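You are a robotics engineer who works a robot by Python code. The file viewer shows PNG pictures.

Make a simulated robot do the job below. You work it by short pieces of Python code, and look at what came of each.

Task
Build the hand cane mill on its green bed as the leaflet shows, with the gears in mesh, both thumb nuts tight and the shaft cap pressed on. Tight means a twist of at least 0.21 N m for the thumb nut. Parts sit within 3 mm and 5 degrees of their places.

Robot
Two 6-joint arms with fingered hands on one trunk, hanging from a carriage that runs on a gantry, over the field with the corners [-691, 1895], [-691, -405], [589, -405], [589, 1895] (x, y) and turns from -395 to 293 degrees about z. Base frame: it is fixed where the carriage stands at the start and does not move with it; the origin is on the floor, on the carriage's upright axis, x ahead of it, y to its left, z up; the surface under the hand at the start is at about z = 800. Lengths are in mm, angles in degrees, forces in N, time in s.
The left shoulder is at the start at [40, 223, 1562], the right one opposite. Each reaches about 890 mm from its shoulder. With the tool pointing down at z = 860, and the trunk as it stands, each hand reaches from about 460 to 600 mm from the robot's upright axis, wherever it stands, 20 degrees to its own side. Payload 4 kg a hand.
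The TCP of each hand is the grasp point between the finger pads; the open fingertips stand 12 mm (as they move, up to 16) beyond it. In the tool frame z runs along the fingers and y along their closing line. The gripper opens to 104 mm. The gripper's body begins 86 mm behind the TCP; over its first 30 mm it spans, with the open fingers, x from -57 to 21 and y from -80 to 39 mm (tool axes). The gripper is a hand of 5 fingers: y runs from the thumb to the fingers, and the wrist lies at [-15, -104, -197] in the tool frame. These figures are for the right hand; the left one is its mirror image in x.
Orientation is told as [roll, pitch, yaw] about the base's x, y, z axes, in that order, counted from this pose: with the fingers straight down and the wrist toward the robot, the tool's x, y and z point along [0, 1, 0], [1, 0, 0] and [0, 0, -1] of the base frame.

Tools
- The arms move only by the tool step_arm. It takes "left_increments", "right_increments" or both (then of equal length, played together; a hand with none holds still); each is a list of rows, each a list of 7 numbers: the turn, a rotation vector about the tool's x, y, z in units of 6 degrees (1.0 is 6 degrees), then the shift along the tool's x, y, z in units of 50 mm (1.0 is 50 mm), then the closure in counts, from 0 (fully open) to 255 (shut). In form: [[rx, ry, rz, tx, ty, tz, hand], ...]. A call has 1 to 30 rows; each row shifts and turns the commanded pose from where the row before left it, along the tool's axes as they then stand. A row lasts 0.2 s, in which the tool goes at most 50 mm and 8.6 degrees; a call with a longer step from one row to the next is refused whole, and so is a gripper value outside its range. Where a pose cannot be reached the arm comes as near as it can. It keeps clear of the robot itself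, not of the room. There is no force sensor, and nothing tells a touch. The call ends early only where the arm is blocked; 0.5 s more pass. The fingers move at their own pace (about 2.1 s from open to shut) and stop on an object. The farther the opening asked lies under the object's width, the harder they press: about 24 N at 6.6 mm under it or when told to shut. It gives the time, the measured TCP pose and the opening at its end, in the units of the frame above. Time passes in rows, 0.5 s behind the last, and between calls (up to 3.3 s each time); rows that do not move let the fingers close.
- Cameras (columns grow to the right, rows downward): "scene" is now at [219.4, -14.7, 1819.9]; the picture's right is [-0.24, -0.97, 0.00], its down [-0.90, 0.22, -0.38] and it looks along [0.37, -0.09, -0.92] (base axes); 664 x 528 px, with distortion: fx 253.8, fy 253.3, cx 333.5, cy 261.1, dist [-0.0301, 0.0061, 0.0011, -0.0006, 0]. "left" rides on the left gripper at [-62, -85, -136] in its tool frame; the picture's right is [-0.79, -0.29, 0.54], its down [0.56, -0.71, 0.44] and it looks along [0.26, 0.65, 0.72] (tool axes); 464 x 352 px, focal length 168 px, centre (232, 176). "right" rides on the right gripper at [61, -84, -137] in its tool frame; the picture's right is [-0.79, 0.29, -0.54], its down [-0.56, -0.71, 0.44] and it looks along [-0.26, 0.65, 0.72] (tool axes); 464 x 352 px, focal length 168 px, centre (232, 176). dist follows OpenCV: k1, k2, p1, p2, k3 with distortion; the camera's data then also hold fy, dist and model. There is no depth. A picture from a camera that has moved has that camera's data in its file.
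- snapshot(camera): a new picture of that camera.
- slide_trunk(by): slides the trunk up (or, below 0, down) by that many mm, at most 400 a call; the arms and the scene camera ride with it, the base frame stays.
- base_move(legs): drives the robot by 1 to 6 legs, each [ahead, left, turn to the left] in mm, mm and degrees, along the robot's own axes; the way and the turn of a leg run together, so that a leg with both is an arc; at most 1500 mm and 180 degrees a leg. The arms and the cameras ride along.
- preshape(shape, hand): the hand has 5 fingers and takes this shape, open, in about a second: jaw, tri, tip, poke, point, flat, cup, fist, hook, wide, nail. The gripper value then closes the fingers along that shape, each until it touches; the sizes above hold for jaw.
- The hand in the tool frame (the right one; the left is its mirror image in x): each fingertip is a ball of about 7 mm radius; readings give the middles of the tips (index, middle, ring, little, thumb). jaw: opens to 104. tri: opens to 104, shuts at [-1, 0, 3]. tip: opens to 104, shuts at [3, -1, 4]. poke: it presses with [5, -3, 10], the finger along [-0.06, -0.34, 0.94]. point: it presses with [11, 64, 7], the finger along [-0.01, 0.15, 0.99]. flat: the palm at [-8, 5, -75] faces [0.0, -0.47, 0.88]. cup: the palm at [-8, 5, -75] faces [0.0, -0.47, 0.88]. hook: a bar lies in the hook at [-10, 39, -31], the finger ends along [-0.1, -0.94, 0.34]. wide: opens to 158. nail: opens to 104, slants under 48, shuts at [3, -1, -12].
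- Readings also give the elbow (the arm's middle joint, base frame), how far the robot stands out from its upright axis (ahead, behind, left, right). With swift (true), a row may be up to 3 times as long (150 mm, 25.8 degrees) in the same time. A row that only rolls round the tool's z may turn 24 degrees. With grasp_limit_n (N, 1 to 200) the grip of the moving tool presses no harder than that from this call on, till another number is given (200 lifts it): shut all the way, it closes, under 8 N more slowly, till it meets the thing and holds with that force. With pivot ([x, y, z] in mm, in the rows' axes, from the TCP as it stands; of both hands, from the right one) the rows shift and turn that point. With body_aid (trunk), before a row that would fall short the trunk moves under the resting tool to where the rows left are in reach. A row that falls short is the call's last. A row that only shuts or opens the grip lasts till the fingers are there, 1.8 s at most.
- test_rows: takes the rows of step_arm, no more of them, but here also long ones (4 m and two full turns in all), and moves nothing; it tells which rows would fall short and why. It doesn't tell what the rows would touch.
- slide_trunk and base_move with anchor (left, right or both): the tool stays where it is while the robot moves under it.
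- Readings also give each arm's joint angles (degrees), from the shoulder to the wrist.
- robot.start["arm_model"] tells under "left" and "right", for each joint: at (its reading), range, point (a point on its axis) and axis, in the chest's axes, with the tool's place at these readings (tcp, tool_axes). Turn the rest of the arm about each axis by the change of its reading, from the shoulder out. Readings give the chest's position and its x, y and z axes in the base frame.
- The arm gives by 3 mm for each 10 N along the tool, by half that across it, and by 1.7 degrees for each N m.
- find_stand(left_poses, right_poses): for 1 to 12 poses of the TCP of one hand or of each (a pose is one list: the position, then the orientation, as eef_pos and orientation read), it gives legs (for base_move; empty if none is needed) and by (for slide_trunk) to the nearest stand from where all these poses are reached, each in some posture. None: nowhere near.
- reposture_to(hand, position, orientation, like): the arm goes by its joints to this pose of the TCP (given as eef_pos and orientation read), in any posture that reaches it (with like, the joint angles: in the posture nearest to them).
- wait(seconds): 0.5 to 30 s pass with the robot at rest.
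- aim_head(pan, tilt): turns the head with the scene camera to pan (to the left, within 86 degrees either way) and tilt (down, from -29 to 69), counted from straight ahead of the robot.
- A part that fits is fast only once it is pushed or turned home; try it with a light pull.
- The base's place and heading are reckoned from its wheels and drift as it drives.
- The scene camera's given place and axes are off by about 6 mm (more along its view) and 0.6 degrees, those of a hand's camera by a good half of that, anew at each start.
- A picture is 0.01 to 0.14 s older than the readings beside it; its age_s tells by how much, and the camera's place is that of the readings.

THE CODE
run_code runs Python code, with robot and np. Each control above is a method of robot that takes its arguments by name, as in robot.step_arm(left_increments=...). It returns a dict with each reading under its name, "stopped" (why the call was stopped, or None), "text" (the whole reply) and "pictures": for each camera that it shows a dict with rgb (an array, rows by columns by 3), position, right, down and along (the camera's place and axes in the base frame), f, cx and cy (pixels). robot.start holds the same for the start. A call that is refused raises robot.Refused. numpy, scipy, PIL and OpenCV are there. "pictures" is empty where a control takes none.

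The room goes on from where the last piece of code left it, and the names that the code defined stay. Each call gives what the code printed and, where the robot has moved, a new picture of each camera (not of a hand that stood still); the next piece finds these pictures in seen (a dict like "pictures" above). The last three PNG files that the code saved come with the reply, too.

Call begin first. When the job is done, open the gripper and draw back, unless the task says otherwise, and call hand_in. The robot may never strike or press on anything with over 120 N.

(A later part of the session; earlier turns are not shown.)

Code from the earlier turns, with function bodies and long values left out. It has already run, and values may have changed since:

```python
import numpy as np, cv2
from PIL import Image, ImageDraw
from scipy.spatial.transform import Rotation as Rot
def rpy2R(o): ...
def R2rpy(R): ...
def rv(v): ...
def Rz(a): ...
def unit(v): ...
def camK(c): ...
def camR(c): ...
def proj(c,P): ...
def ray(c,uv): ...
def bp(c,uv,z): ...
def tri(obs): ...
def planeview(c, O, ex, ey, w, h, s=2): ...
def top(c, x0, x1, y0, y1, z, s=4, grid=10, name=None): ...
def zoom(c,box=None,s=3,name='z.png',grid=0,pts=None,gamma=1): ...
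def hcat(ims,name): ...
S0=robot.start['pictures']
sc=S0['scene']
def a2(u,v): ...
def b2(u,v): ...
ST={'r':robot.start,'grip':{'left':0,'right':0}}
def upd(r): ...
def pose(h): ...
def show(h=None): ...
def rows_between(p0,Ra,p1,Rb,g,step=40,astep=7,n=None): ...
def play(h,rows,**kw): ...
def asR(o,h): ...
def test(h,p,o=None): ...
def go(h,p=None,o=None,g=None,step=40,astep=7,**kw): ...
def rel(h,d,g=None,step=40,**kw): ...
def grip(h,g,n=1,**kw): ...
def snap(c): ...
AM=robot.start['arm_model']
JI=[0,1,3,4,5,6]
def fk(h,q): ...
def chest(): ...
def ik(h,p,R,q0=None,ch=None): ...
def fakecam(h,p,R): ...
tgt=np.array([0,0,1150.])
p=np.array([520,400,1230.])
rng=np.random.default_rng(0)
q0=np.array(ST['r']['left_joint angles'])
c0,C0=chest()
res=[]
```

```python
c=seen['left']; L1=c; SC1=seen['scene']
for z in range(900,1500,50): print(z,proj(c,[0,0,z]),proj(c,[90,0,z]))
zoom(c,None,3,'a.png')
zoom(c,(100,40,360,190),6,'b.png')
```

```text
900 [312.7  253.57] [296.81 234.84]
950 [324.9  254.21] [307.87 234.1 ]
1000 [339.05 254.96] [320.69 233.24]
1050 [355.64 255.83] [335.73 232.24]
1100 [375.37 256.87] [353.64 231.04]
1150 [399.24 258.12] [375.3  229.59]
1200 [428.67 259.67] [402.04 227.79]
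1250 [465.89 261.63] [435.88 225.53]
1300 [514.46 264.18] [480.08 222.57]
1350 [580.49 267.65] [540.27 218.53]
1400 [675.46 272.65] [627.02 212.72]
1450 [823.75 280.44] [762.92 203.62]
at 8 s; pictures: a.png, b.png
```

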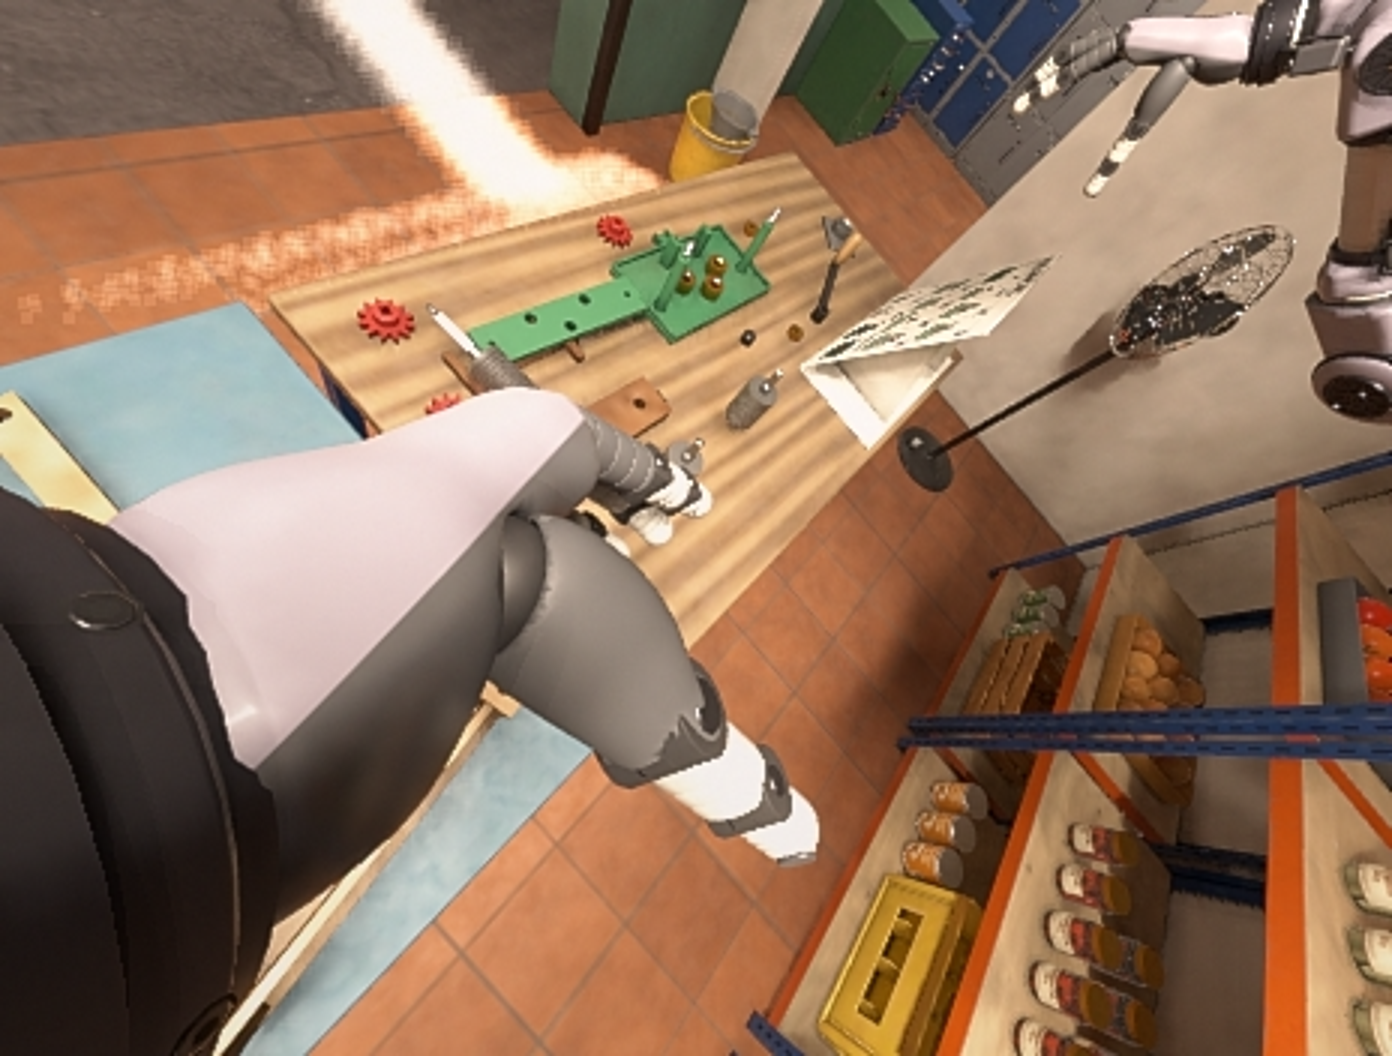

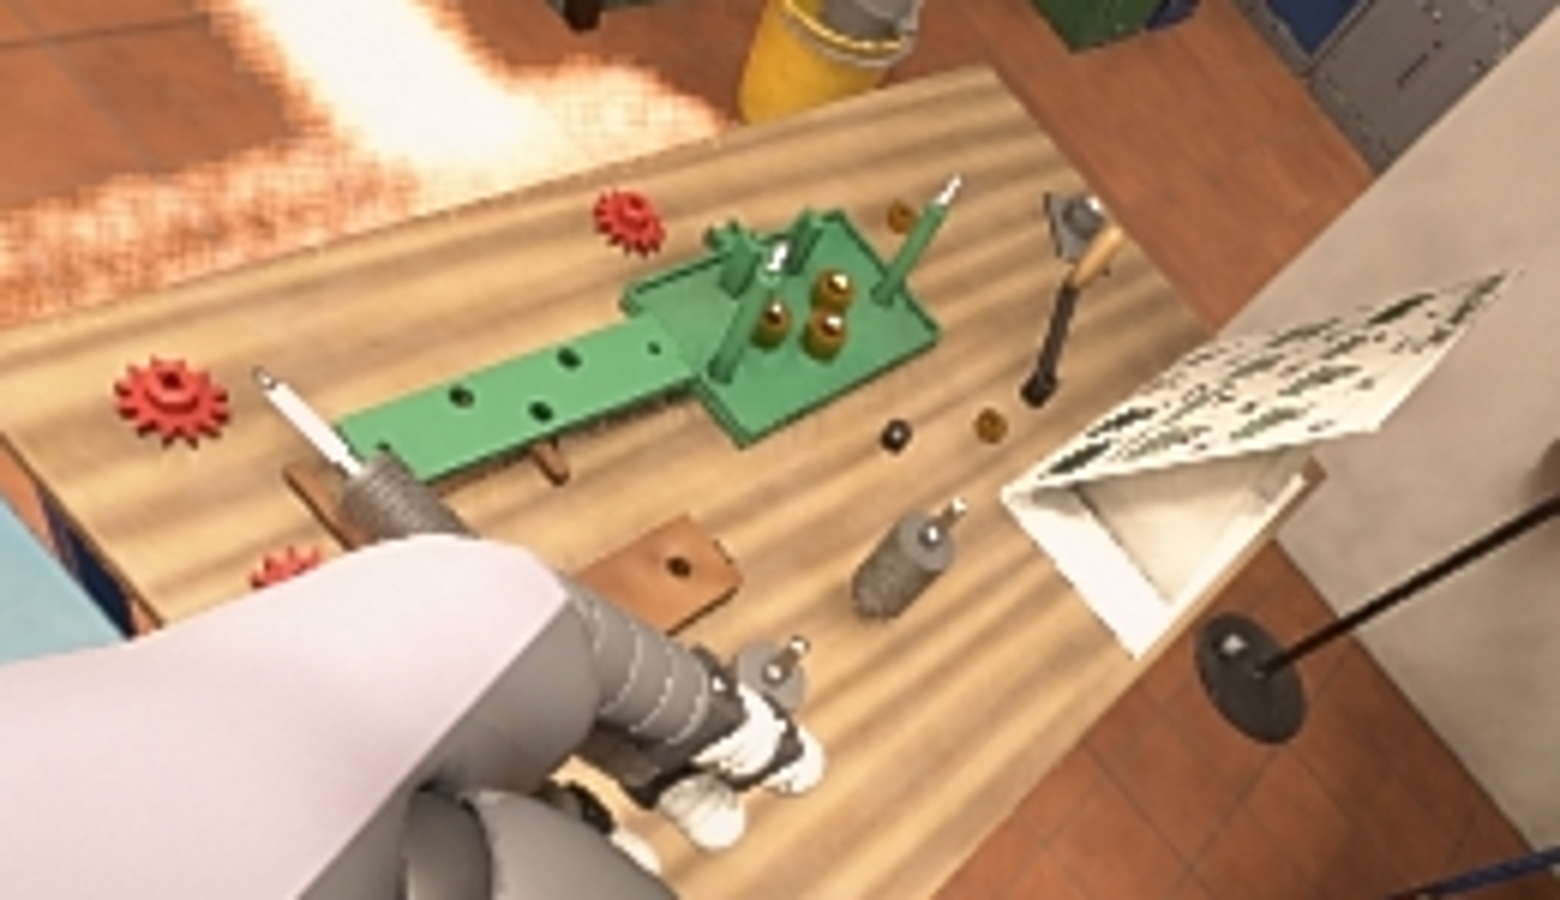

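```python
def l2(u,v): return (100+u/6-.5,40+v/6-.5)
print('fan',bp(sc,(573,340),20), bp(L1,b2(925,458),20))
print('lf BL',tri([(sc,a2(690,410)),(L1,l2(1003,492))]))
print('lf TL',tri([(sc,a2(838,468)),(L1,l2(1380,428))]))
print('lf TR',tri([(sc,a2(1290,353)),(L1,l2(1520,270))]))
print('lf NL',tri([(sc,a2(752,575)),(L1,l2(1137,658))]))
print('table FL',tri([(sc,a2(78,212)),(L1,b2(270,292))]))
print('table FR',tri([(sc,a2(930,45)),(L1,l2(990,66))]))
print('stud',tri([(sc,a2(684,184)),(L1,l2(957,180)),(S0['right'],b2(690,478))]))
print('stud',tri([(sc,a2(488,226)),(L1,l2(783,248)),(S0['right'],b2(471,315))]))
print('rolA top',tri([(sc,a2(518,420)),(L1,l2(960,502))]))
print('long tip',tri([(sc,a2(183,256)),(L1,l2(260,375)),(S0['left'],b2(745,458))]))
```

```text
fan [  -32.91 -1669.92    20.  ] [  -40.62 -1711.87    20.  ]
lf BL (array([ 500.67, -377.9 ,  830.04]), [np.float64(0.2), np.float64(0.2)])
lf TL (array([ 354.52, -377.5 , 1083.68]), [np.float64(1.1), np.float64(0.9)])
lf TR (array([ 357.44, -777.46, 1081.41]), [np.float64(0.4), np.float64(0.2)])
lf NL (array([ 320.07, -378.21,  827.1 ]), [np.float64(1.3), np.float64(1.0)])
table FL (array([906.86, 216.51, 812.4 ]), [np.float64(0.2), np.float64(0.3)])
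table FR (array([ 887.63, -833.49,  829.04]), [np.float64(0.7), np.float64(0.6)])
stud (array([ 700.76, -421.9 ,  943.66]), [np.float64(1.9), np.float64(1.2), np.float64(2.5)])
stud (array([ 703.87, -213.71,  939.26]), [np.float64(1.2), np.float64(0.9), np.float64(1.7)])
rolA top (array([ 494.2 , -178.42,  949.36]), [np.float64(0.5), np.float64(0.5)])
long tip (array([799.43, 100.54, 850.34]), [np.float64(0.8), np.float64(1.1), np.float64(1.2)])
at 8 s; pictures: none, as the robot has not moved
```

```python
print(bp(sc,(170,195),0),bp(sc,(420,140),0),bp(sc,(545,122),0), bp(sc,(578,245),0))
go('left',[475,400,1230],[0,0,0])
r=upd(robot.base_move(legs=[[0,0,-90],[0,560,0]])); show()
```

```text
[1915.56 1053.08    0.  ] [ 2000.92 -1331.97     0.  ] [ 1951.36 -2717.18     0.  ] [  611.4  -2175.25     0.  ]
left [967.8, -458.1, 1229.8] [-0.1, 0.1, -88.7] w 103.7 jaw q [1.8, 40.3, 0.0, 121.9, 32.5, -80.9, 20.3] elb [1005.2, -60.7, 1301.0]
right [161.5, -469.9, 1230.0] [0.0, -0.1, -88.8] w 103.7 jaw q [0.7, 42.4, 0.0, 121.9, 33.5, -79.2, 21.3] elb [100.7, -70.6, 1307.3]
base [556.5, 8.4, -88.8] chest [557.4, 10.2, 1561.8] t 17.3
at 17 s; pictures: scene, right, left
```

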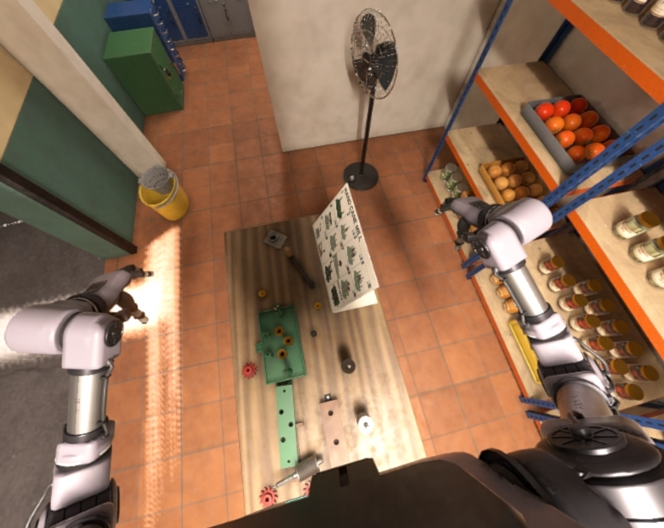

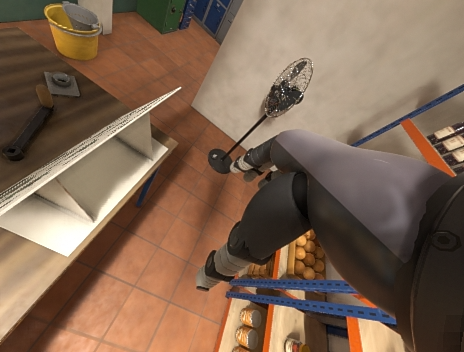

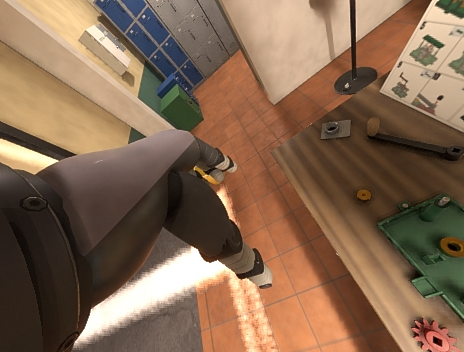

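```python
SC2=seen['scene']
print('shelf',bp(SC2,(423,180),0),bp(SC2,(530,425),0))
from matplotlib.path import Path
```

```text
shelf [ -583.   -1542.33     0.  ] [-571.93  406.05    0.  ]
Traceback (most recent call last):
  File "code13", line 4, in <module>
    from matplotlib.path import Path
ModuleNotFoundError: No module named 'matplotlib'
at 17 s; pictures: none, as the robot has not moved
```

```python
HM=np.zeros((352,464),np.uint8)
cv2.fillPoly(HM,[np.array([(0,160),(40,165),(170,124),(198,130),(240,155),(240,184),(226,195),(249,243),(279,273),(272,294),(205,265),(167,235),(94,308),(74,352),(0,352)])],1)
HMASK={'left':HM,'right':HM[:,::-1]}
def visible(h,c,P):
    uv=proj(c,P); dz=(P-c['position'])@c['along']
    ok=(dz>10)&(uv[:,0]>4)&(uv[:,0]<460)&(uv[:,1]>4)&(uv[:,1]<348)
    u=np.clip(uv[:,0],0,463).astype(int); v=np.clip(uv[:,1],0,351).astype(int)
    return ok&(HMASK[h][v,u]==0),uv
def handpts(h):
    a=np.array([[x,y,z] for x in(-61,24) for y in(-68,74) for z in(-60,11)]+[[x,y,z] for x in(-60,25) for y in(-90,45) for z in(-129,)]+[[85,-84,-137],[61,-60,-120],[-15,-104,-197]],float)
    if h=='left': a[:,0]*=-1
    return a
LB=np.array([500.7,-378,828.]); LU=unit([-145,0,255]); LX=np.array([0,-1.,0]); LN=np.array([LU[2],0,-LU[0]])
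def leafpts(u0,u1,v0,v1,n=4):
    return np.array([LB+LX*u+LU*v for u in np.linspace(u0,u1,n) for v in np.linspace(v0,v1,n)])
def search_view(h,P,nrm,ex,ey,N=6000,clear=40,zmin=975,seed=0,qc=None,spread=None):
    rng=np.random.default_rng(seed); c0,C0=chest(); rg=np.array(AM[h]['range'])
    HP=handpts(h)
    def score(q):
        if np.any(q[JI]<rg[JI,0]+4) or np.any(q[JI]>rg[JI,1]-4) or q[1]<0 or q[3]<15: return -1e3
        p,R,pts=fk(h,q); p=C0@p+c0; R=C0@R; pts=pts@C0.T+c0
        H=HP@R.T+p
        pen=max(0,clear-((H-LB)@LN).min())+max(0,zmin-H[:,2].min())+max(0,zmin+60-pts[:,2].min())
        c=fakecam(h,p,R); ok,uv=visible(h,c,P)
        if not ok.any(): return -100-pen
        J=np.stack([proj(c,P+ex)-uv,proj(c,P+ey)-uv],-1)[ok]
        sv=np.linalg.svd(J,compute_uv=False)[:,1]
        return sv.min()*.5+sv.mean()*.5-3*(1-ok.mean())-pen*.05
    q0=np.array(ST['r'][h+'_joint angles']) if qc is None else qc
    sp=np.array([50,40,0,60,110,80,120.]) if spread is None else spread
    Q=[q0+rng.uniform(-1,1,7)*sp for i in range(N)]
    sc_=[score(q) for q in Q]; out=[]
    for i in np.argsort(sc_)[::-1][:4]:
        q,s=Q[i],sc_[i]
        for k in range(800):
            q2=q+rng.normal(size=7)*rng.choice([1,3,8])*np.array([1,1,0,1,1,1,1]); s2=score(q2)
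            if s2>s: q,s=q2,s2
        p,R,_=fk(h,q); out.append((s,q,C0@p+c0,R2rpy(C0@R)))
    out.sort(key=lambda a:-a[0])
    for o in out: print(o)
    return out
o=search_view('left',leafpts(0,400,0,294),LN,LX,LU)
```

```text
(np.float64(0.3887629162344412), array([-25.78,  12.19,   0.  , 130.24,  77.53, -80.88, 129.47]), array([ 634.01, -285.04, 1183.34]), array([126.26,  65.31, 145.03]))
(np.float64(0.35336009725275463), array([-43.29,  35.39,   0.  , 121.51,  97.33, -58.11,  81.33]), array([ 718.64, -175.71, 1112.57]), array([-163.02,   76.51, -154.07]))
(np.float64(0.3248730932726722), array([-19.72,  65.16,   0.  , 131.88, 132.13, -49.09, 139.15]), array([ 731.02, -331.22, 1316.61]), array([116.76,  48.09, 139.29]))
(np.float64(0.30916990449291964), array([ 26.05,   9.43,   0.  ,  78.  ,  64.53, -76.67, -79.21]), array([ 739.21, -592.07, 1129.13]), array([  13.11,  -23.44, -164.72]))
at 17 s; pictures: none, as the robot has not moved
```

```python
t=test('left',o[3][2],o[3][3]); print(t['text'][:300])
if t['text'].startswith('every'):
    go('left',o[3][2],o[3][3]); show('left')
    c=snap('left'); LF=[c]
    Image.fromarray(planeview(c,LB+LU*320-LX*20,LX,-LU,440,340,3.2)).save('a.png')
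```

```text
every row is in reach
left fingertips at the last pose, as now bent (base frame): [[681.0, -595.0, 1147.0], [687.0, -614.0, 1151.0], [696.0, -632.0, 1159.0], [713.0, -648.0, 1178.0], [789.0, -576.0, 1104.0]]
left [736.9, -589.6, 1129.0] [13.0, -23.2, -164.8] w 103.7 jaw q [25.7, 9.5, 0.0, 78.7, 64.3, -77.0, -78.9] elb [837.6, -198.8, 1270.1]
at 21 s; pictures: scene, left, a.png
```

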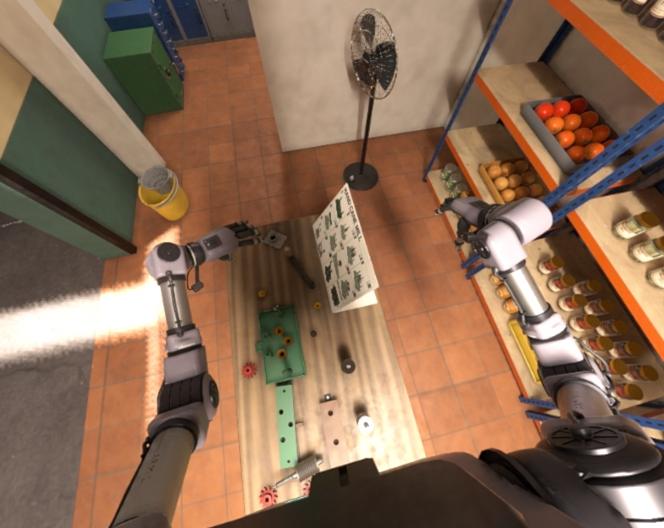

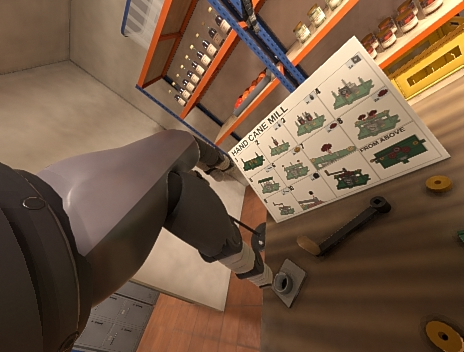

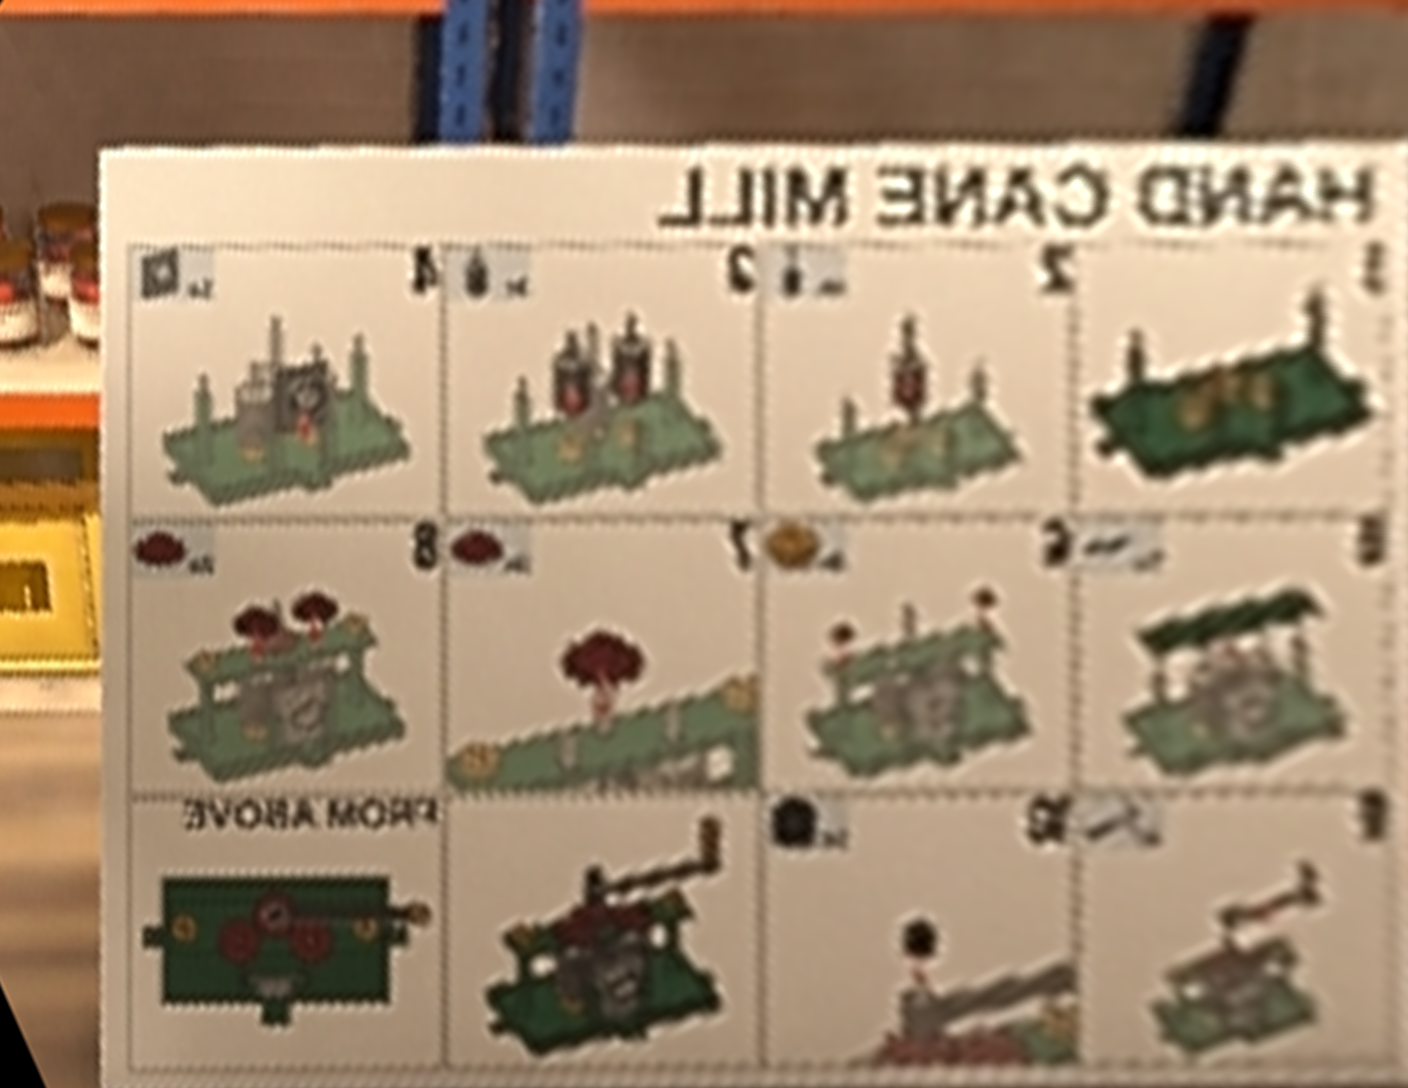

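```python
c=LF[0]; SC3=seen['scene']
zoom(c,(220,25,464,235),6,'a.png',grid=10)
zoom(SC3,(300,175,390,320),8,'b.png',grid=10)
```

```text
at 21 s; pictures: a.png, b.png
```

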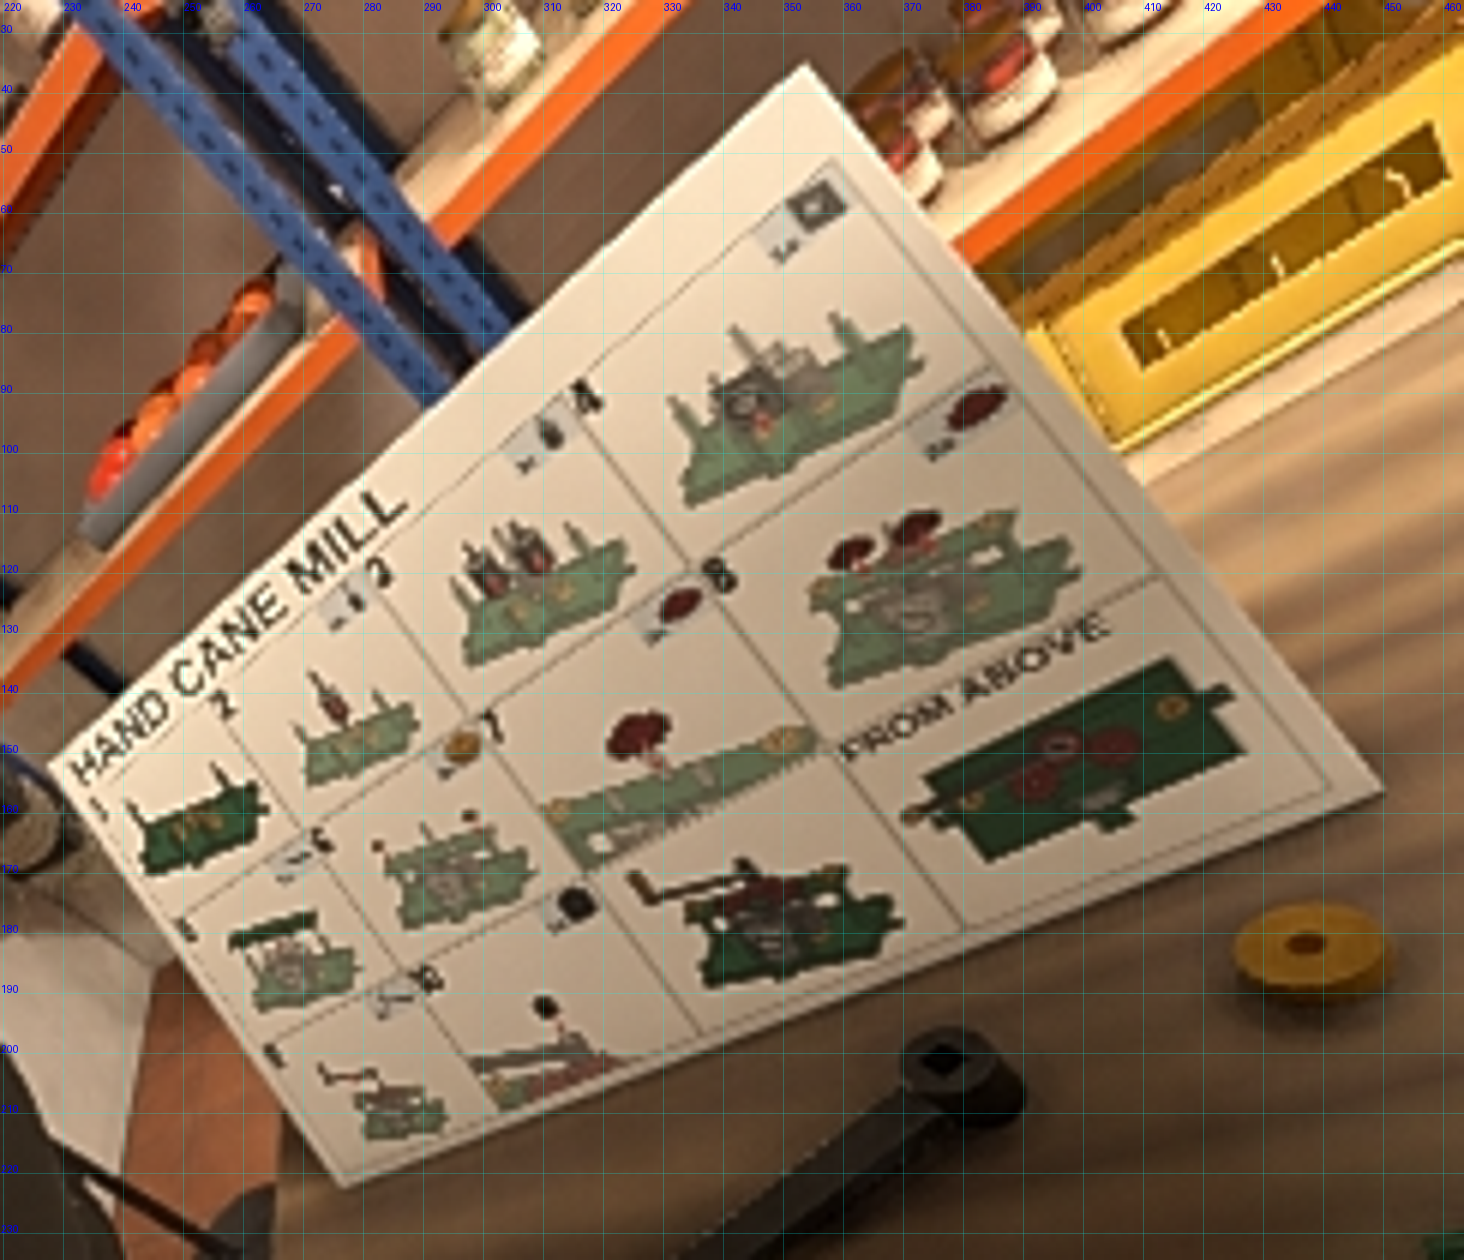

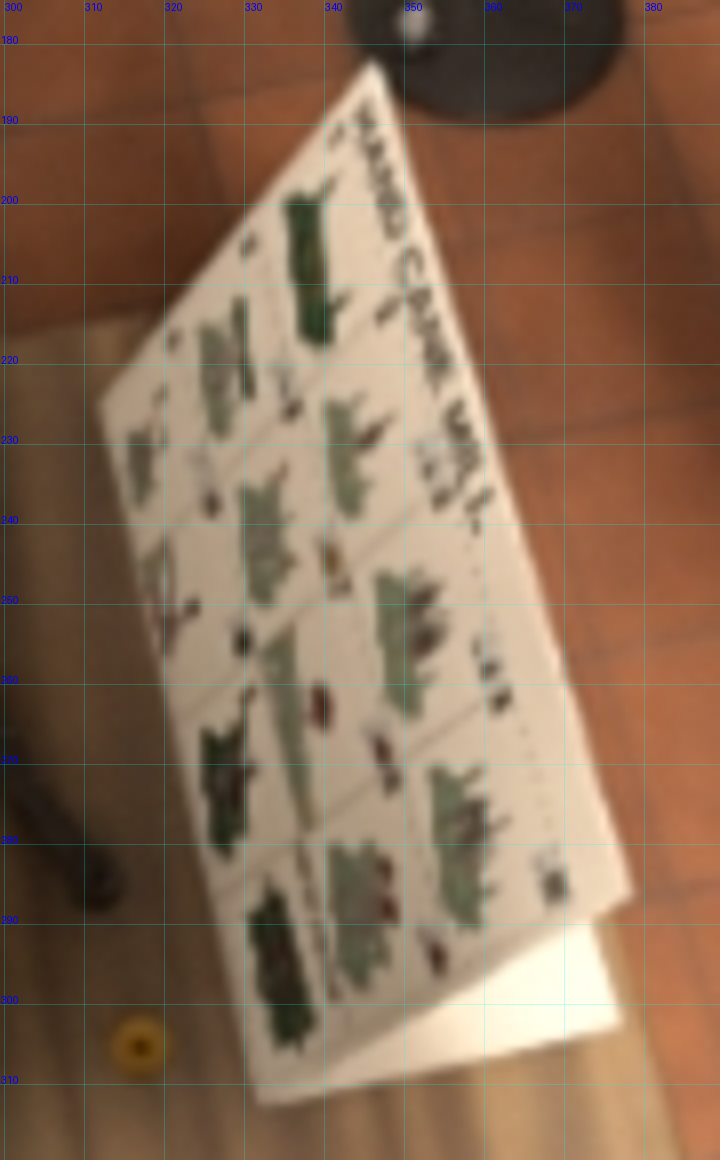

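```python
cs=[tri([(c,a),(SC3,b)]) for a,b in [((450,156.5),(331.5,312.7)),((276.8,222.5),(311.3,224.7)),((227,151.7),(346,181.7)),((353.5,34.7),(378.6,286))]]
for x in cs: print(x)
Q=np.array([x[0] for x in cs])
LB=Q[0]; LX=unit(Q[1]-Q[0]+Q[2]-Q[3]); LU=unit(Q[3]-Q[0]+Q[2]-Q[1]); LN=unit(np.cross(LU,LX)); print(LB,LX,LU,LN)
views={}
for n,b in dict(tr=(10,200,180,265),br=(10,200,8,95),mr=(10,200,90,180),tl=(200,390,180,265),ml=(200,390,90,180),bl=(200,390,8,95)).items():
    print(n); views[n]=search_view('left',leafpts(*b),LN,LX,LU,N=1500,clear=40,zmin=965,spread=np.array([30,25,0,40,50,40,50.]))
```

```text
(array([ 512.71, -396.53,  814.92]), [np.float64(5.3), np.float64(1.6)])
(array([ 510.74, -807.07,  814.08]), [np.float64(2.1), np.float64(1.5)])
(array([ 360.2 , -807.19, 1070.21]), [np.float64(1.4), np.float64(1.4)])
(array([ 361.25, -395.2 , 1067.32]), [np.float64(4.7), np.float64(2.2)])
[ 512.71 -396.53  814.92] [-0. -1.  0.] [-0.51  0.    0.86] [ 0.86 -0.    0.51]
tr
(np.float64(0.607838507219781), array([  22.63,    0.5 ,    0.  ,   84.54,   97.85, -100.66, -117.85]), array([ 564.56, -480.5 , 1239.46]), array([ 63.16, -36.28, 123.27]))
(np.float64(0.5452503515595746), array([  27.55,    0.16,    0.  ,   57.18,   94.82,  -76.72, -106.97]), array([ 569.67, -560.38, 1126.72]), array([ 18.92, -54.88, 179.89]))
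(np.float64(0.5393456800756131), array([   9.37,    1.17,    0.  ,   98.21,   82.26,  -64.39, -124.97]), array([ 619.86, -554.96, 1200.8 ]), array([ 66.72, -27.4 , 160.83]))
(np.float64(0.5185560541556187), array([  12.38,    1.15,    0.  ,   77.4 ,   79.1 ,  -52.43, -101.1 ]), array([ 645.92, -569.11, 1066.31]), array([  23.99,  -40.28, -159.66]))
br
(np.float64(0.5887306168608301), array([  10.95,    1.43,    0.  ,   96.43,   82.23, -104.28, -124.69]), array([ 600.05, -423.24, 1153.21]), array([ 53.13, -21.73, 128.88]))
(np.float64(0.5870505465437502), array([   7.99,    0.04,    0.  ,   87.2 ,   80.49,  -76.82, -151.52]), array([ 599.25, -502.56, 1105.55]), array([ 70.48, -11.59, 145.81]))
(np.float64(0.5616107833243309), array([ 36.64,   0.3 ,   0.  ,  38.9 ,  83.34, -75.72, -92.46]), array([ 590.81, -561.02, 1068.31]), array([ -13.35,  -42.  , -155.5 ]))
(np.float64(0.4856303270471848), array([  7.01,   5.39,   0.  ,  82.85,  48.64, -50.5 , -60.78]), array([ 763.24, -524.22,  999.06]), array([   4.13,  -18.61, -131.96]))
mr
(np.float64(0.5981480214491852), array([  16.62,    0.34,    0.  ,   90.21,   87.65, -103.96, -126.83]), array([ 579.8 , -451.45, 1184.57]), array([ 60.11, -24.42, 124.32]))
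(np.float64(0.5815337014158768), array([  43.94,    0.19,    0.  ,   38.94,   87.19, -104.4 , -122.92]), array([ 582.6 , -532.2 , 1163.61]), array([ 37.39, -45.28, 137.65]))
(np.float64(0.5663595072214704), array([  18.16,    8.28,    0.  ,   84.68,  101.1 , -104.53, -126.23]), array([ 625.87, -448.93, 1192.12]), array([ 62.47, -31.01, 122.02]))
(np.float64(0.5589203301005989), array([  12.97,    0.79,    0.  ,   79.9 ,   71.58,  -55.99, -114.54]), array([ 658.74, -577.31, 1071.13]), array([  42.33,  -27.62, -176.22]))
tl
(np.float64(0.4985961997853897), array([  33.91,    2.46,    0.  ,   57.52,   81.19,  -46.52, -115.83]), array([ 684.02, -713.77, 1147.35]), array([  43.66,  -35.62, -167.11]))
(np.float64(0.49053541083146956), array([ 29.54,   0.52,   0.  ,  51.93, 110.79, -48.67, -90.87]), array([ 600.53, -656.39, 1152.17]), array([ -36.78,  -57.25, -105.05]))
(np.float64(0.4806488319547997), array([  41.76,   10.4 ,    0.  ,   56.44,  106.04, -104.04, -134.88]), array([ 658.01, -578.46, 1276.01]), array([ 72.3 , -30.89, 121.89]))
(np.float64(0.4773035581363516), array([ 45.29,   0.6 ,   0.  ,  40.22,  78.14, -52.04, -89.15]), array([ 643.  , -713.94, 1144.58]), array([   4.11,  -40.47, -143.82]))
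ml
(np.float64(0.5109191066517182), array([  37.66,    0.68,    0.  ,   61.85,   85.13,  -93.18, -126.42]), array([ 587.71, -591.63, 1211.28]), array([ 54.9 , -29.58, 138.18]))
(np.float64(0.48711844612766264), array([ 41.06,   0.9 ,   0.  ,  34.61,  85.49, -41.01, -80.47]), array([ 654.12, -692.27, 1074.42]), array([ -18.53,  -36.89, -115.27]))
(np.float64(0.48197707419602126), array([  27.36,    0.38,    0.  ,   68.1 ,   72.64,  -46.65, -125.84]), array([ 680.76, -694.09, 1144.21]), array([  57.94,  -23.02, -176.45]))
(np.float64(0.44571237537136554), array([ 12.16,   1.02,   0.  ,  89.8 ,  20.56, -46.98, -38.9 ]), array([ 805.09, -598.17, 1097.49]), array([  14.45,  -19.18, -119.25]))
bl
(np.float64(0.4914104703258163), array([ 34.18,   1.1 ,   0.  ,  45.22,  31.61, -37.  , -55.95]), array([ 796.99, -663.25, 1004.52]), array([  10.98,  -10.94, -123.66]))
(np.float64(0.48061455119541213), array([ 36.36,   1.02,   0.  ,  46.39,  21.23, -44.93, -46.03]), array([ 814.54, -661.49, 1023.85]), array([   9.8 ,   -3.76, -121.58]))
(np.float64(0.4602672063343136), array([  19.97,    0.93,    0.  ,  105.97,   75.74, -109.18, -117.2 ]), array([ 618.81, -475.27, 1242.45]), array([ 52.67,  -8.04, 129.65]))
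(np.float64(0.4420480569352079), array([ 41.76,   2.37,   0.  ,  34.66,  93.3 , -56.13, -97.51]), array([ 630.76, -669.3 , 1106.3 ]), array([  -6.63,  -46.49, -138.12]))
at 21 s; pictures: none, as the robot has not moved
```

```python
def pathclear(h,p1,o1):
    p0,Ra=pose(h); Rb=asR(o1,h); w=Rot.from_matrix(Ra.T@Rb).as_rotvec(); m=1e9; zm=1e9
    for t in np.linspace(0,1,15):
        H=handpts(h)@(Ra@Rot.from_rotvec(w*t).as_matrix()).T+p0+(np.array(p1)-p0)*t
        m=min(m,((H-LB)@LN).min()); zm=min(zm,H[:,2].min())
    return m,zm
def leafimg(c,name,s=3.4,box=(-10,420,-10,305)):
    u0,u1,v0,v1=box
    im=Image.fromarray(planeview(c,LB+LU*v1+LX*u1,-LX,-LU,u1-u0,v1-v0,s)); im.save(name); return im
for i,v in enumerate([views['br'][2],views['tr'][1],views['ml'][1]]):
    pc=pathclear('left',v[2],v[3]); t=test('left',v[2],v[3])['text']; print(pc,t[:150])
    if pc[0]>30 and pc[1]>960 and t.startswith('every'):
        go('left',v[2],v[3],step=30,astep=6); c=snap('left'); LF.append(c); leafimg(c,f'lf{i}.png')
show('left')
```

```text
(np.float64(165.21883168235263), np.float64(1004.3856119656787)) every row is in reach
left fingertips at the last pose, as now bent (base frame): [[547.0, -569.0, 1107.0], [551.0, -589.0, 1103.0], [559.0, -609.0, 1
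(np.float64(165.68468167759065), np.float64(1004.9440511719508)) every row is in reach
left fingertips at the last pose, as now bent (base frame): [[531.0, -550.0, 1170.0], [535.0, -570.0, 1175.0], [544.0, -589.0, 1
(np.float64(185.2497155518189), np.float64(1009.7552049261178)) every row is in reach
left fingertips at the last pose, as now bent (base frame): [[624.0, -729.0, 1109.0], [640.0, -742.0, 1103.0], [658.0, -753.0, 1
left [655.0, -693.2, 1073.4] [-18.8, -36.8, -115.0] w 103.7 jaw q [41.8, 1.1, 0.0, 33.2, 86.6, -41.1, -81.4] elb [793.4, -276.6, 1327.4]
at 26 s; pictures: scene, left, lf0.png, lf1.png, lf2.png
```

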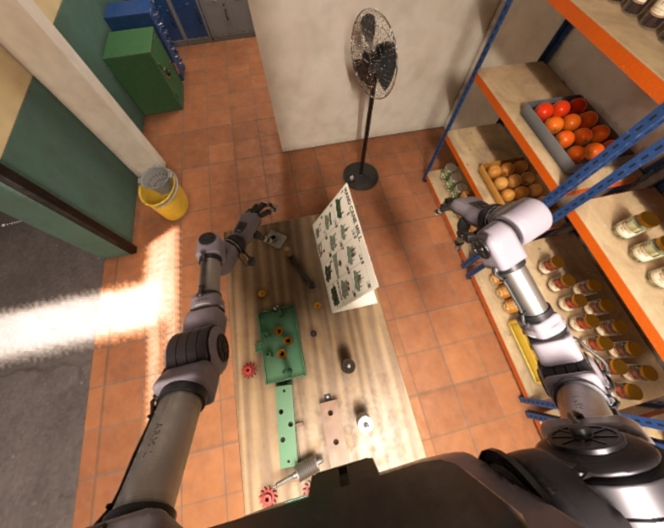

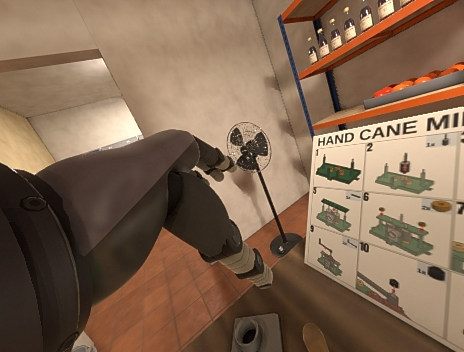

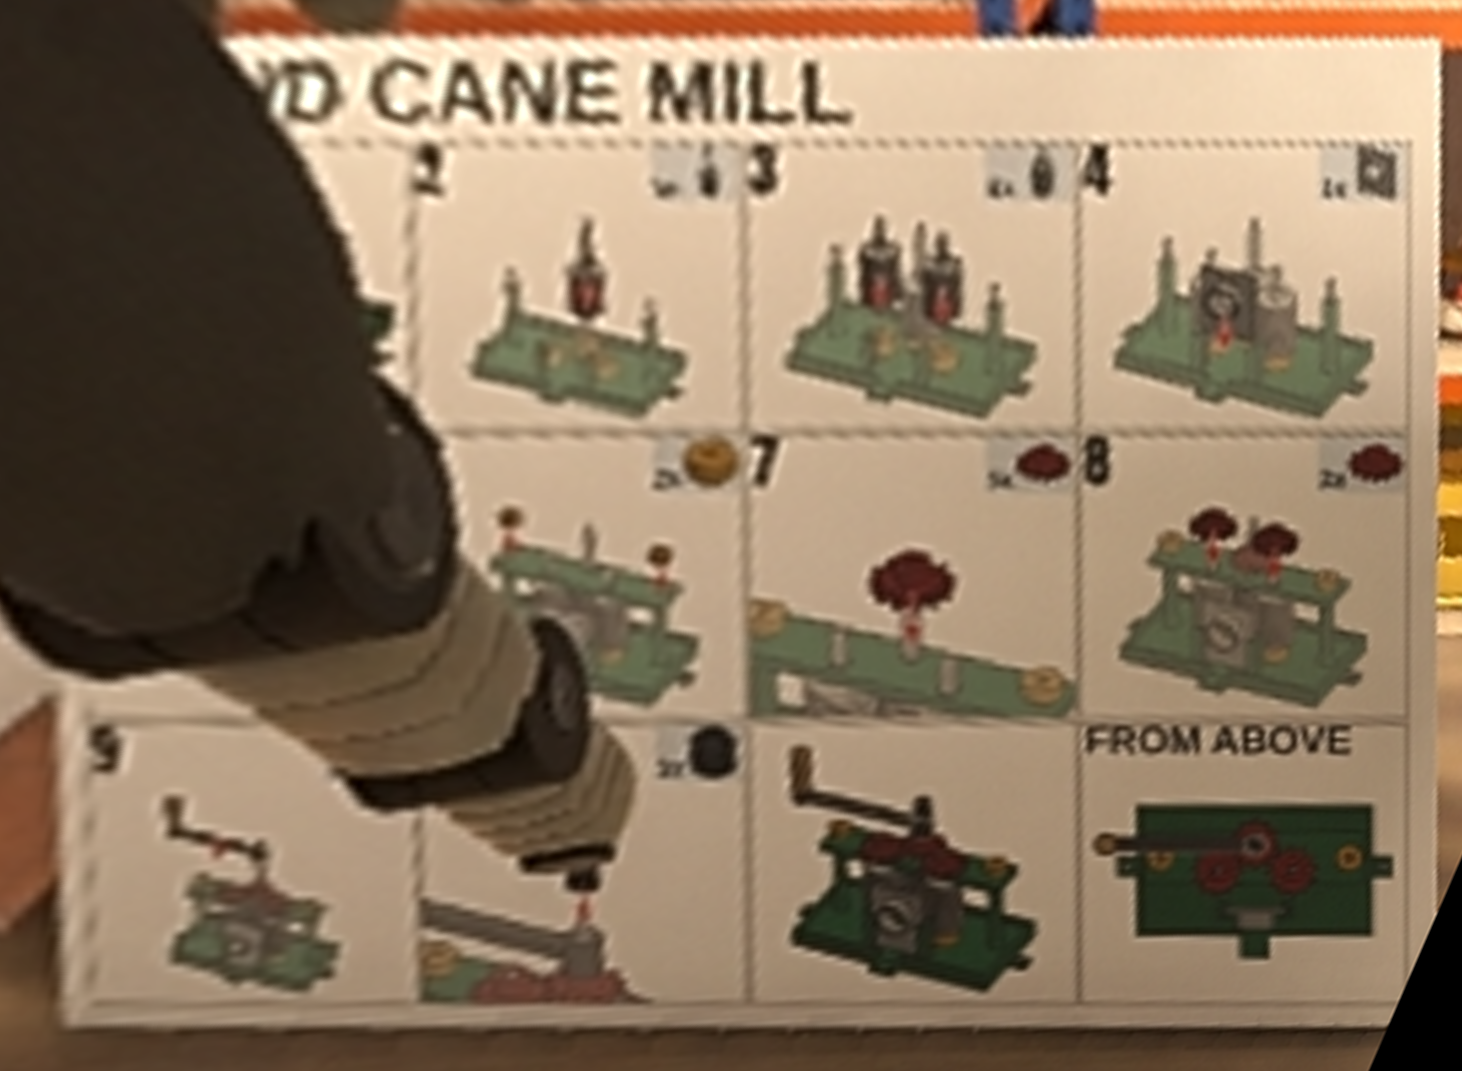

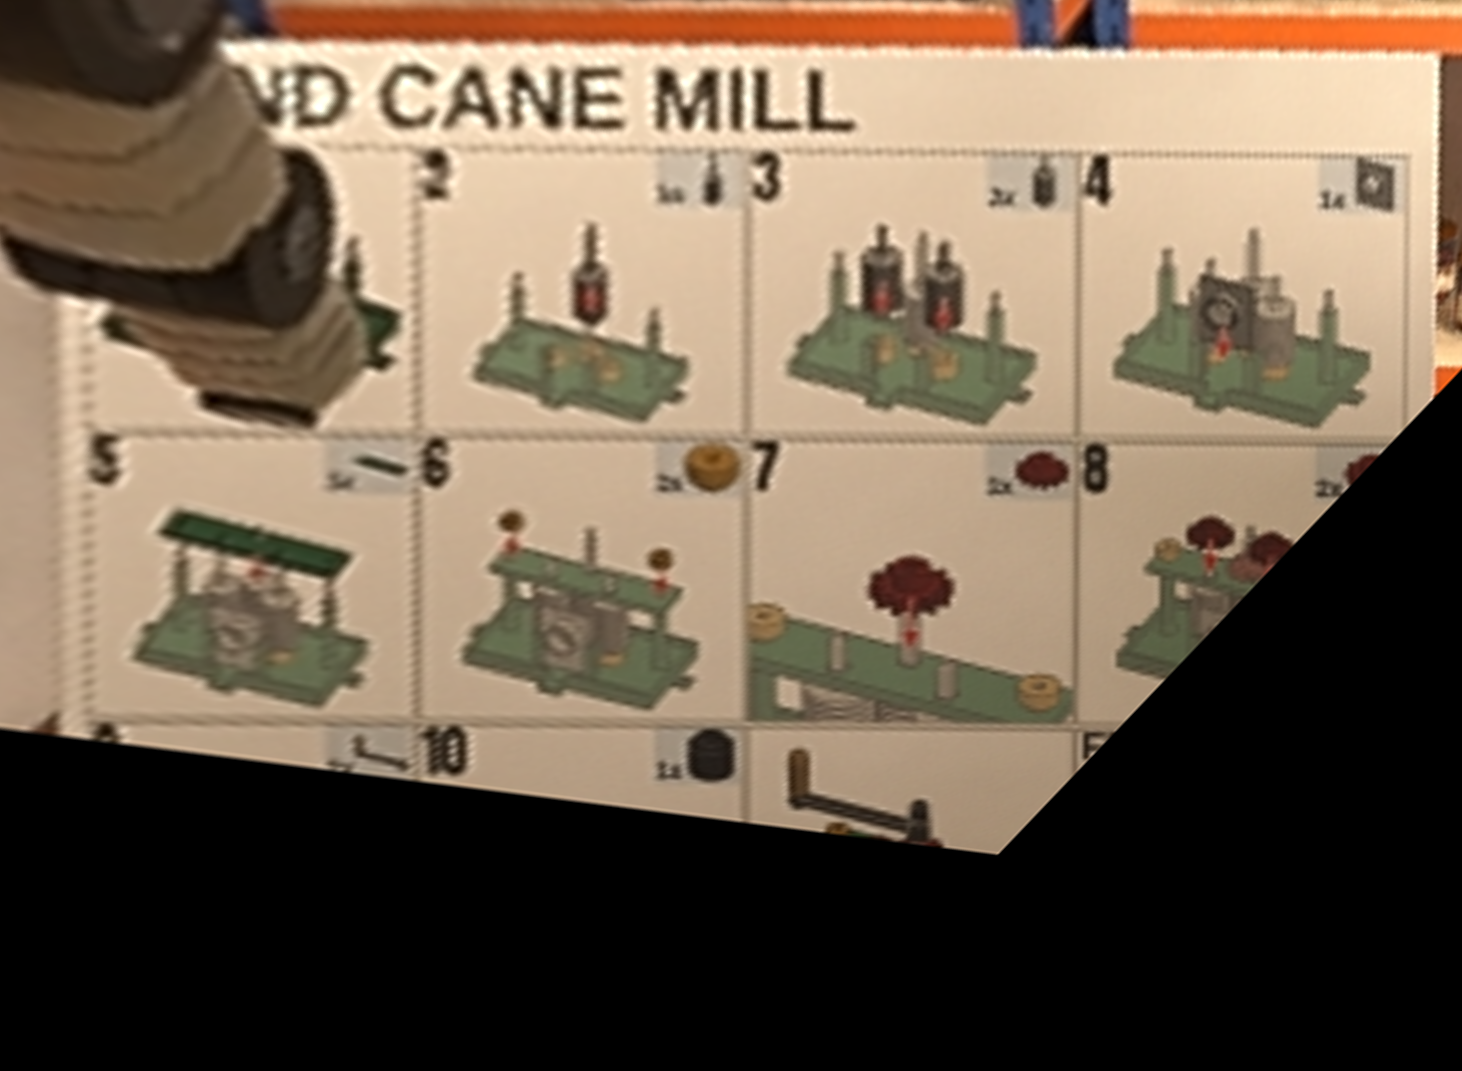

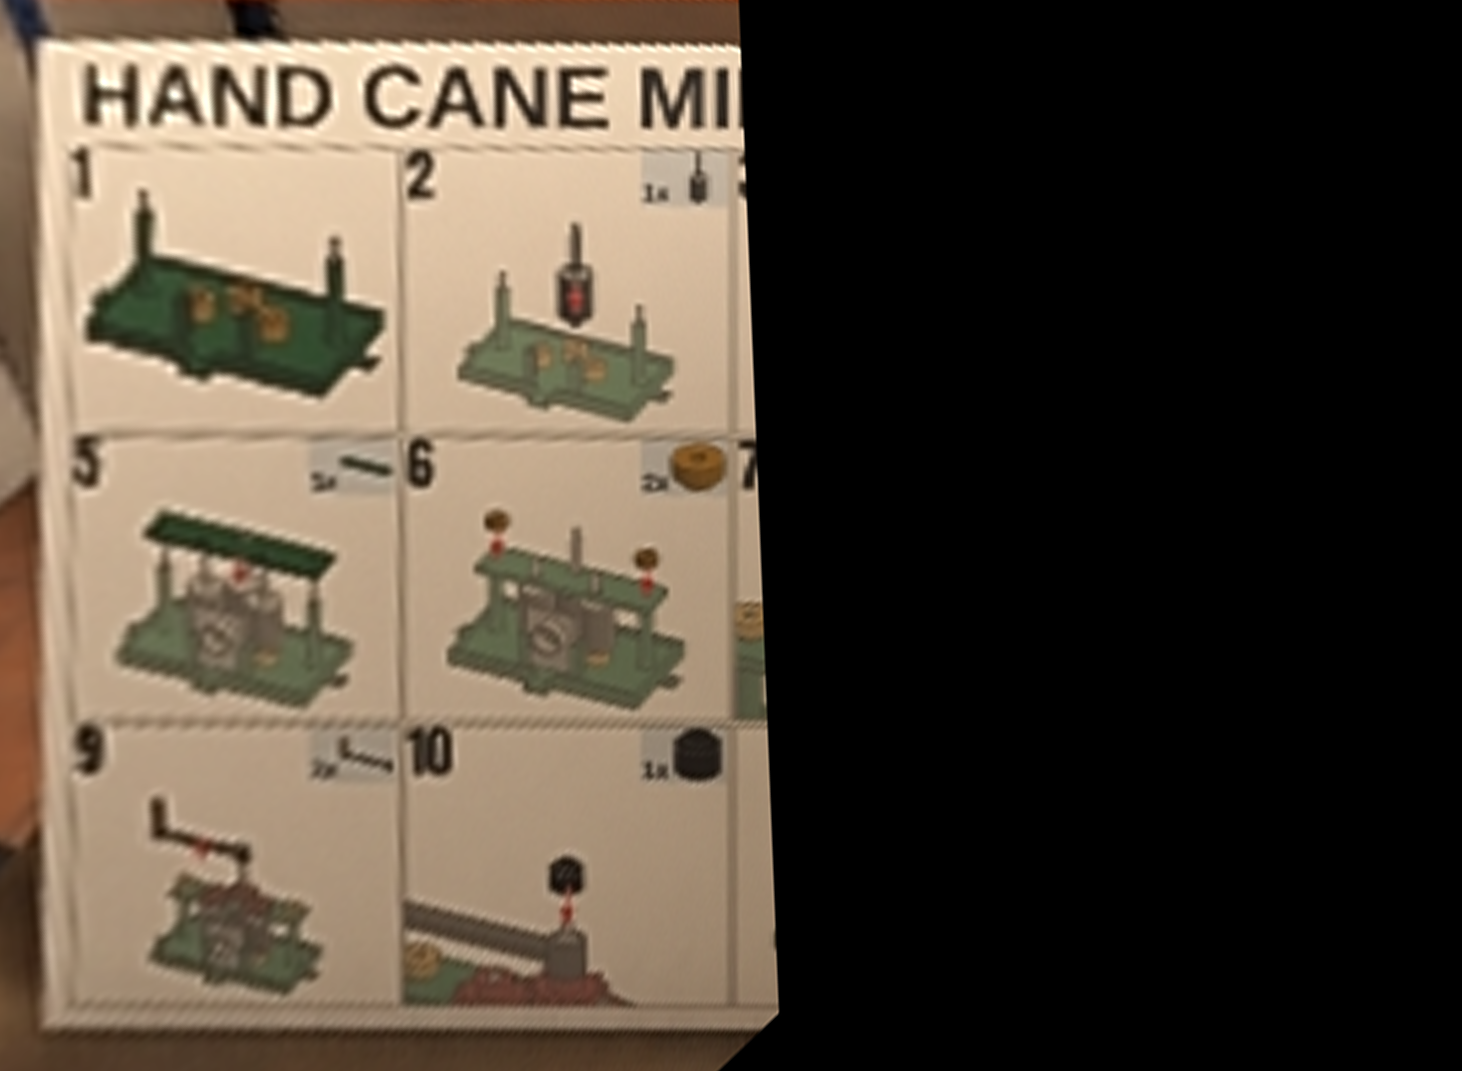

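```python
def search2(h,P,ex,ey,clear=45,zmin=960,seed=0,iters=4000,q0=None,q2min=-4):
    rng=np.random.default_rng(seed); c0,C0=chest(); rg=np.array(AM[h]['range']); HP=handpts(h)
    def score(q):
        if np.any(q[JI]<rg[JI,0]+4) or np.any(q[JI]>rg[JI,1]-4) or q[1]<q2min or q[3]<15: return -1e3
        p,R,pts=fk(h,q); p=C0@p+c0; R=C0@R; pts=pts@C0.T+c0
        H=HP@R.T+p
        pen=max(0,clear-((H-LB)@LN).min())+max(0,zmin-H[:,2].min())+max(0,zmin+60-pts[:,2].min())+max(0,clear+50-((pts-LB)@LN).min())
        c=fakecam(h,p,R); ok,uv=visible(h,c,P)
        J=np.stack([proj(c,P+ex)-uv,proj(c,P+ey)-uv],-1)
        sv=np.linalg.svd(J,compute_uv=False)[:,1]
        if not ok.all(): return -3*(1-ok.mean())-pen*.05
        return sv.mean()-pen*.05
    q=np.array(q0); s=score(q)
    for k in range(iters):
        q2=q+rng.normal(size=7)*rng.choice([.5,1,3,8])*np.array([1,1,0,1,1,1,1]); s2=score(q2)
        if s2>s-0.01*(1-k/iters)*rng.exponential(): q,s=q2,s2
    p,R,_=fk(h,q); return (s,q,C0@p+c0,R2rpy(C0@R))
V={}
for n,b,q0 in [('p4',(25,95,180,240),views['tr'][1][1]),('fin',(110,190,10,85),views['br'][2][1]),('abv',(15,105,15,70),views['br'][2][1])]:
    rs=[search2('left',leafpts(*b,n=3),LX,LU,q0=q0,seed=s) for s in range(3)]
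    rs.sort(key=lambda a:-a[0]); V[n]=rs
    for x in rs: print(n,x)
```

```text
p4 (np.float64(1.0631861453727927), array([  30.73,   -3.86,    0.  ,   26.46,  120.8 ,  -81.3 , -119.82]), array([ 508.13, -512.97, 1105.36]), array([ -38.42,  -72.98, -122.31]))
p4 (np.float64(1.0390062845942971), array([  9.09,  -3.94,   0.  ,  63.51, 116.4 , -48.67, -93.11]), array([ 550.95, -524.54, 1070.77]), array([-52.72, -51.27, -91.58]))
p4 (np.float64(0.9749530114808374), array([ 23.14,  -3.89,   0.  ,  51.48, 105.9 , -65.29, -91.71]), array([ 522.61, -544.07, 1104.98]), array([ -40.52,  -57.65, -120.02]))
fin (np.float64(0.8264425410463372), array([  37.15,   -3.82,    0.  ,   25.57,   97.09,  -54.85, -117.74]), array([ 550.19, -594.02, 1021.46]), array([  -0.48,  -45.51, -146.5 ]))
fin (np.float64(0.821640189277482), array([  37.03,   -3.89,    0.  ,   26.4 ,   95.9 ,  -55.15, -116.87]), array([ 549.95, -594.06, 1022.66]), array([  -0.08,  -45.24, -147.47]))
fin (np.float64(0.7607488233157276), array([  28.87,   -3.75,    0.  ,   50.39,   84.54,  -72.29, -111.81]), array([ 545.8 , -556.99, 1071.2 ]), array([  17.82,  -46.26, -178.4 ]))
abv (np.float64(0.9188835072416638), array([  30.04,   -3.62,    0.  ,   36.49,   89.93,  -74.65, -113.15]), array([ 532.56, -506.73, 1026.34]), array([  -0.4 ,  -49.93, -166.29]))
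abv (np.float64(0.8901950367598922), array([  21.5 ,   -3.92,    0.  ,   50.81,   88.76,  -68.2 , -105.59]), array([ 538.7 , -506.33, 1022.25]), array([  -2.6 ,  -48.81, -157.79]))
abv (np.float64(0.8616986809161956), array([ 30.09,  -3.86,   0.  ,  40.78,  83.92, -66.21, -97.37]), array([ 547.17, -539.62, 1023.45]), array([ -12.34,  -42.42, -150.02]))
at 26 s; pictures: none, as the robot has not moved
```

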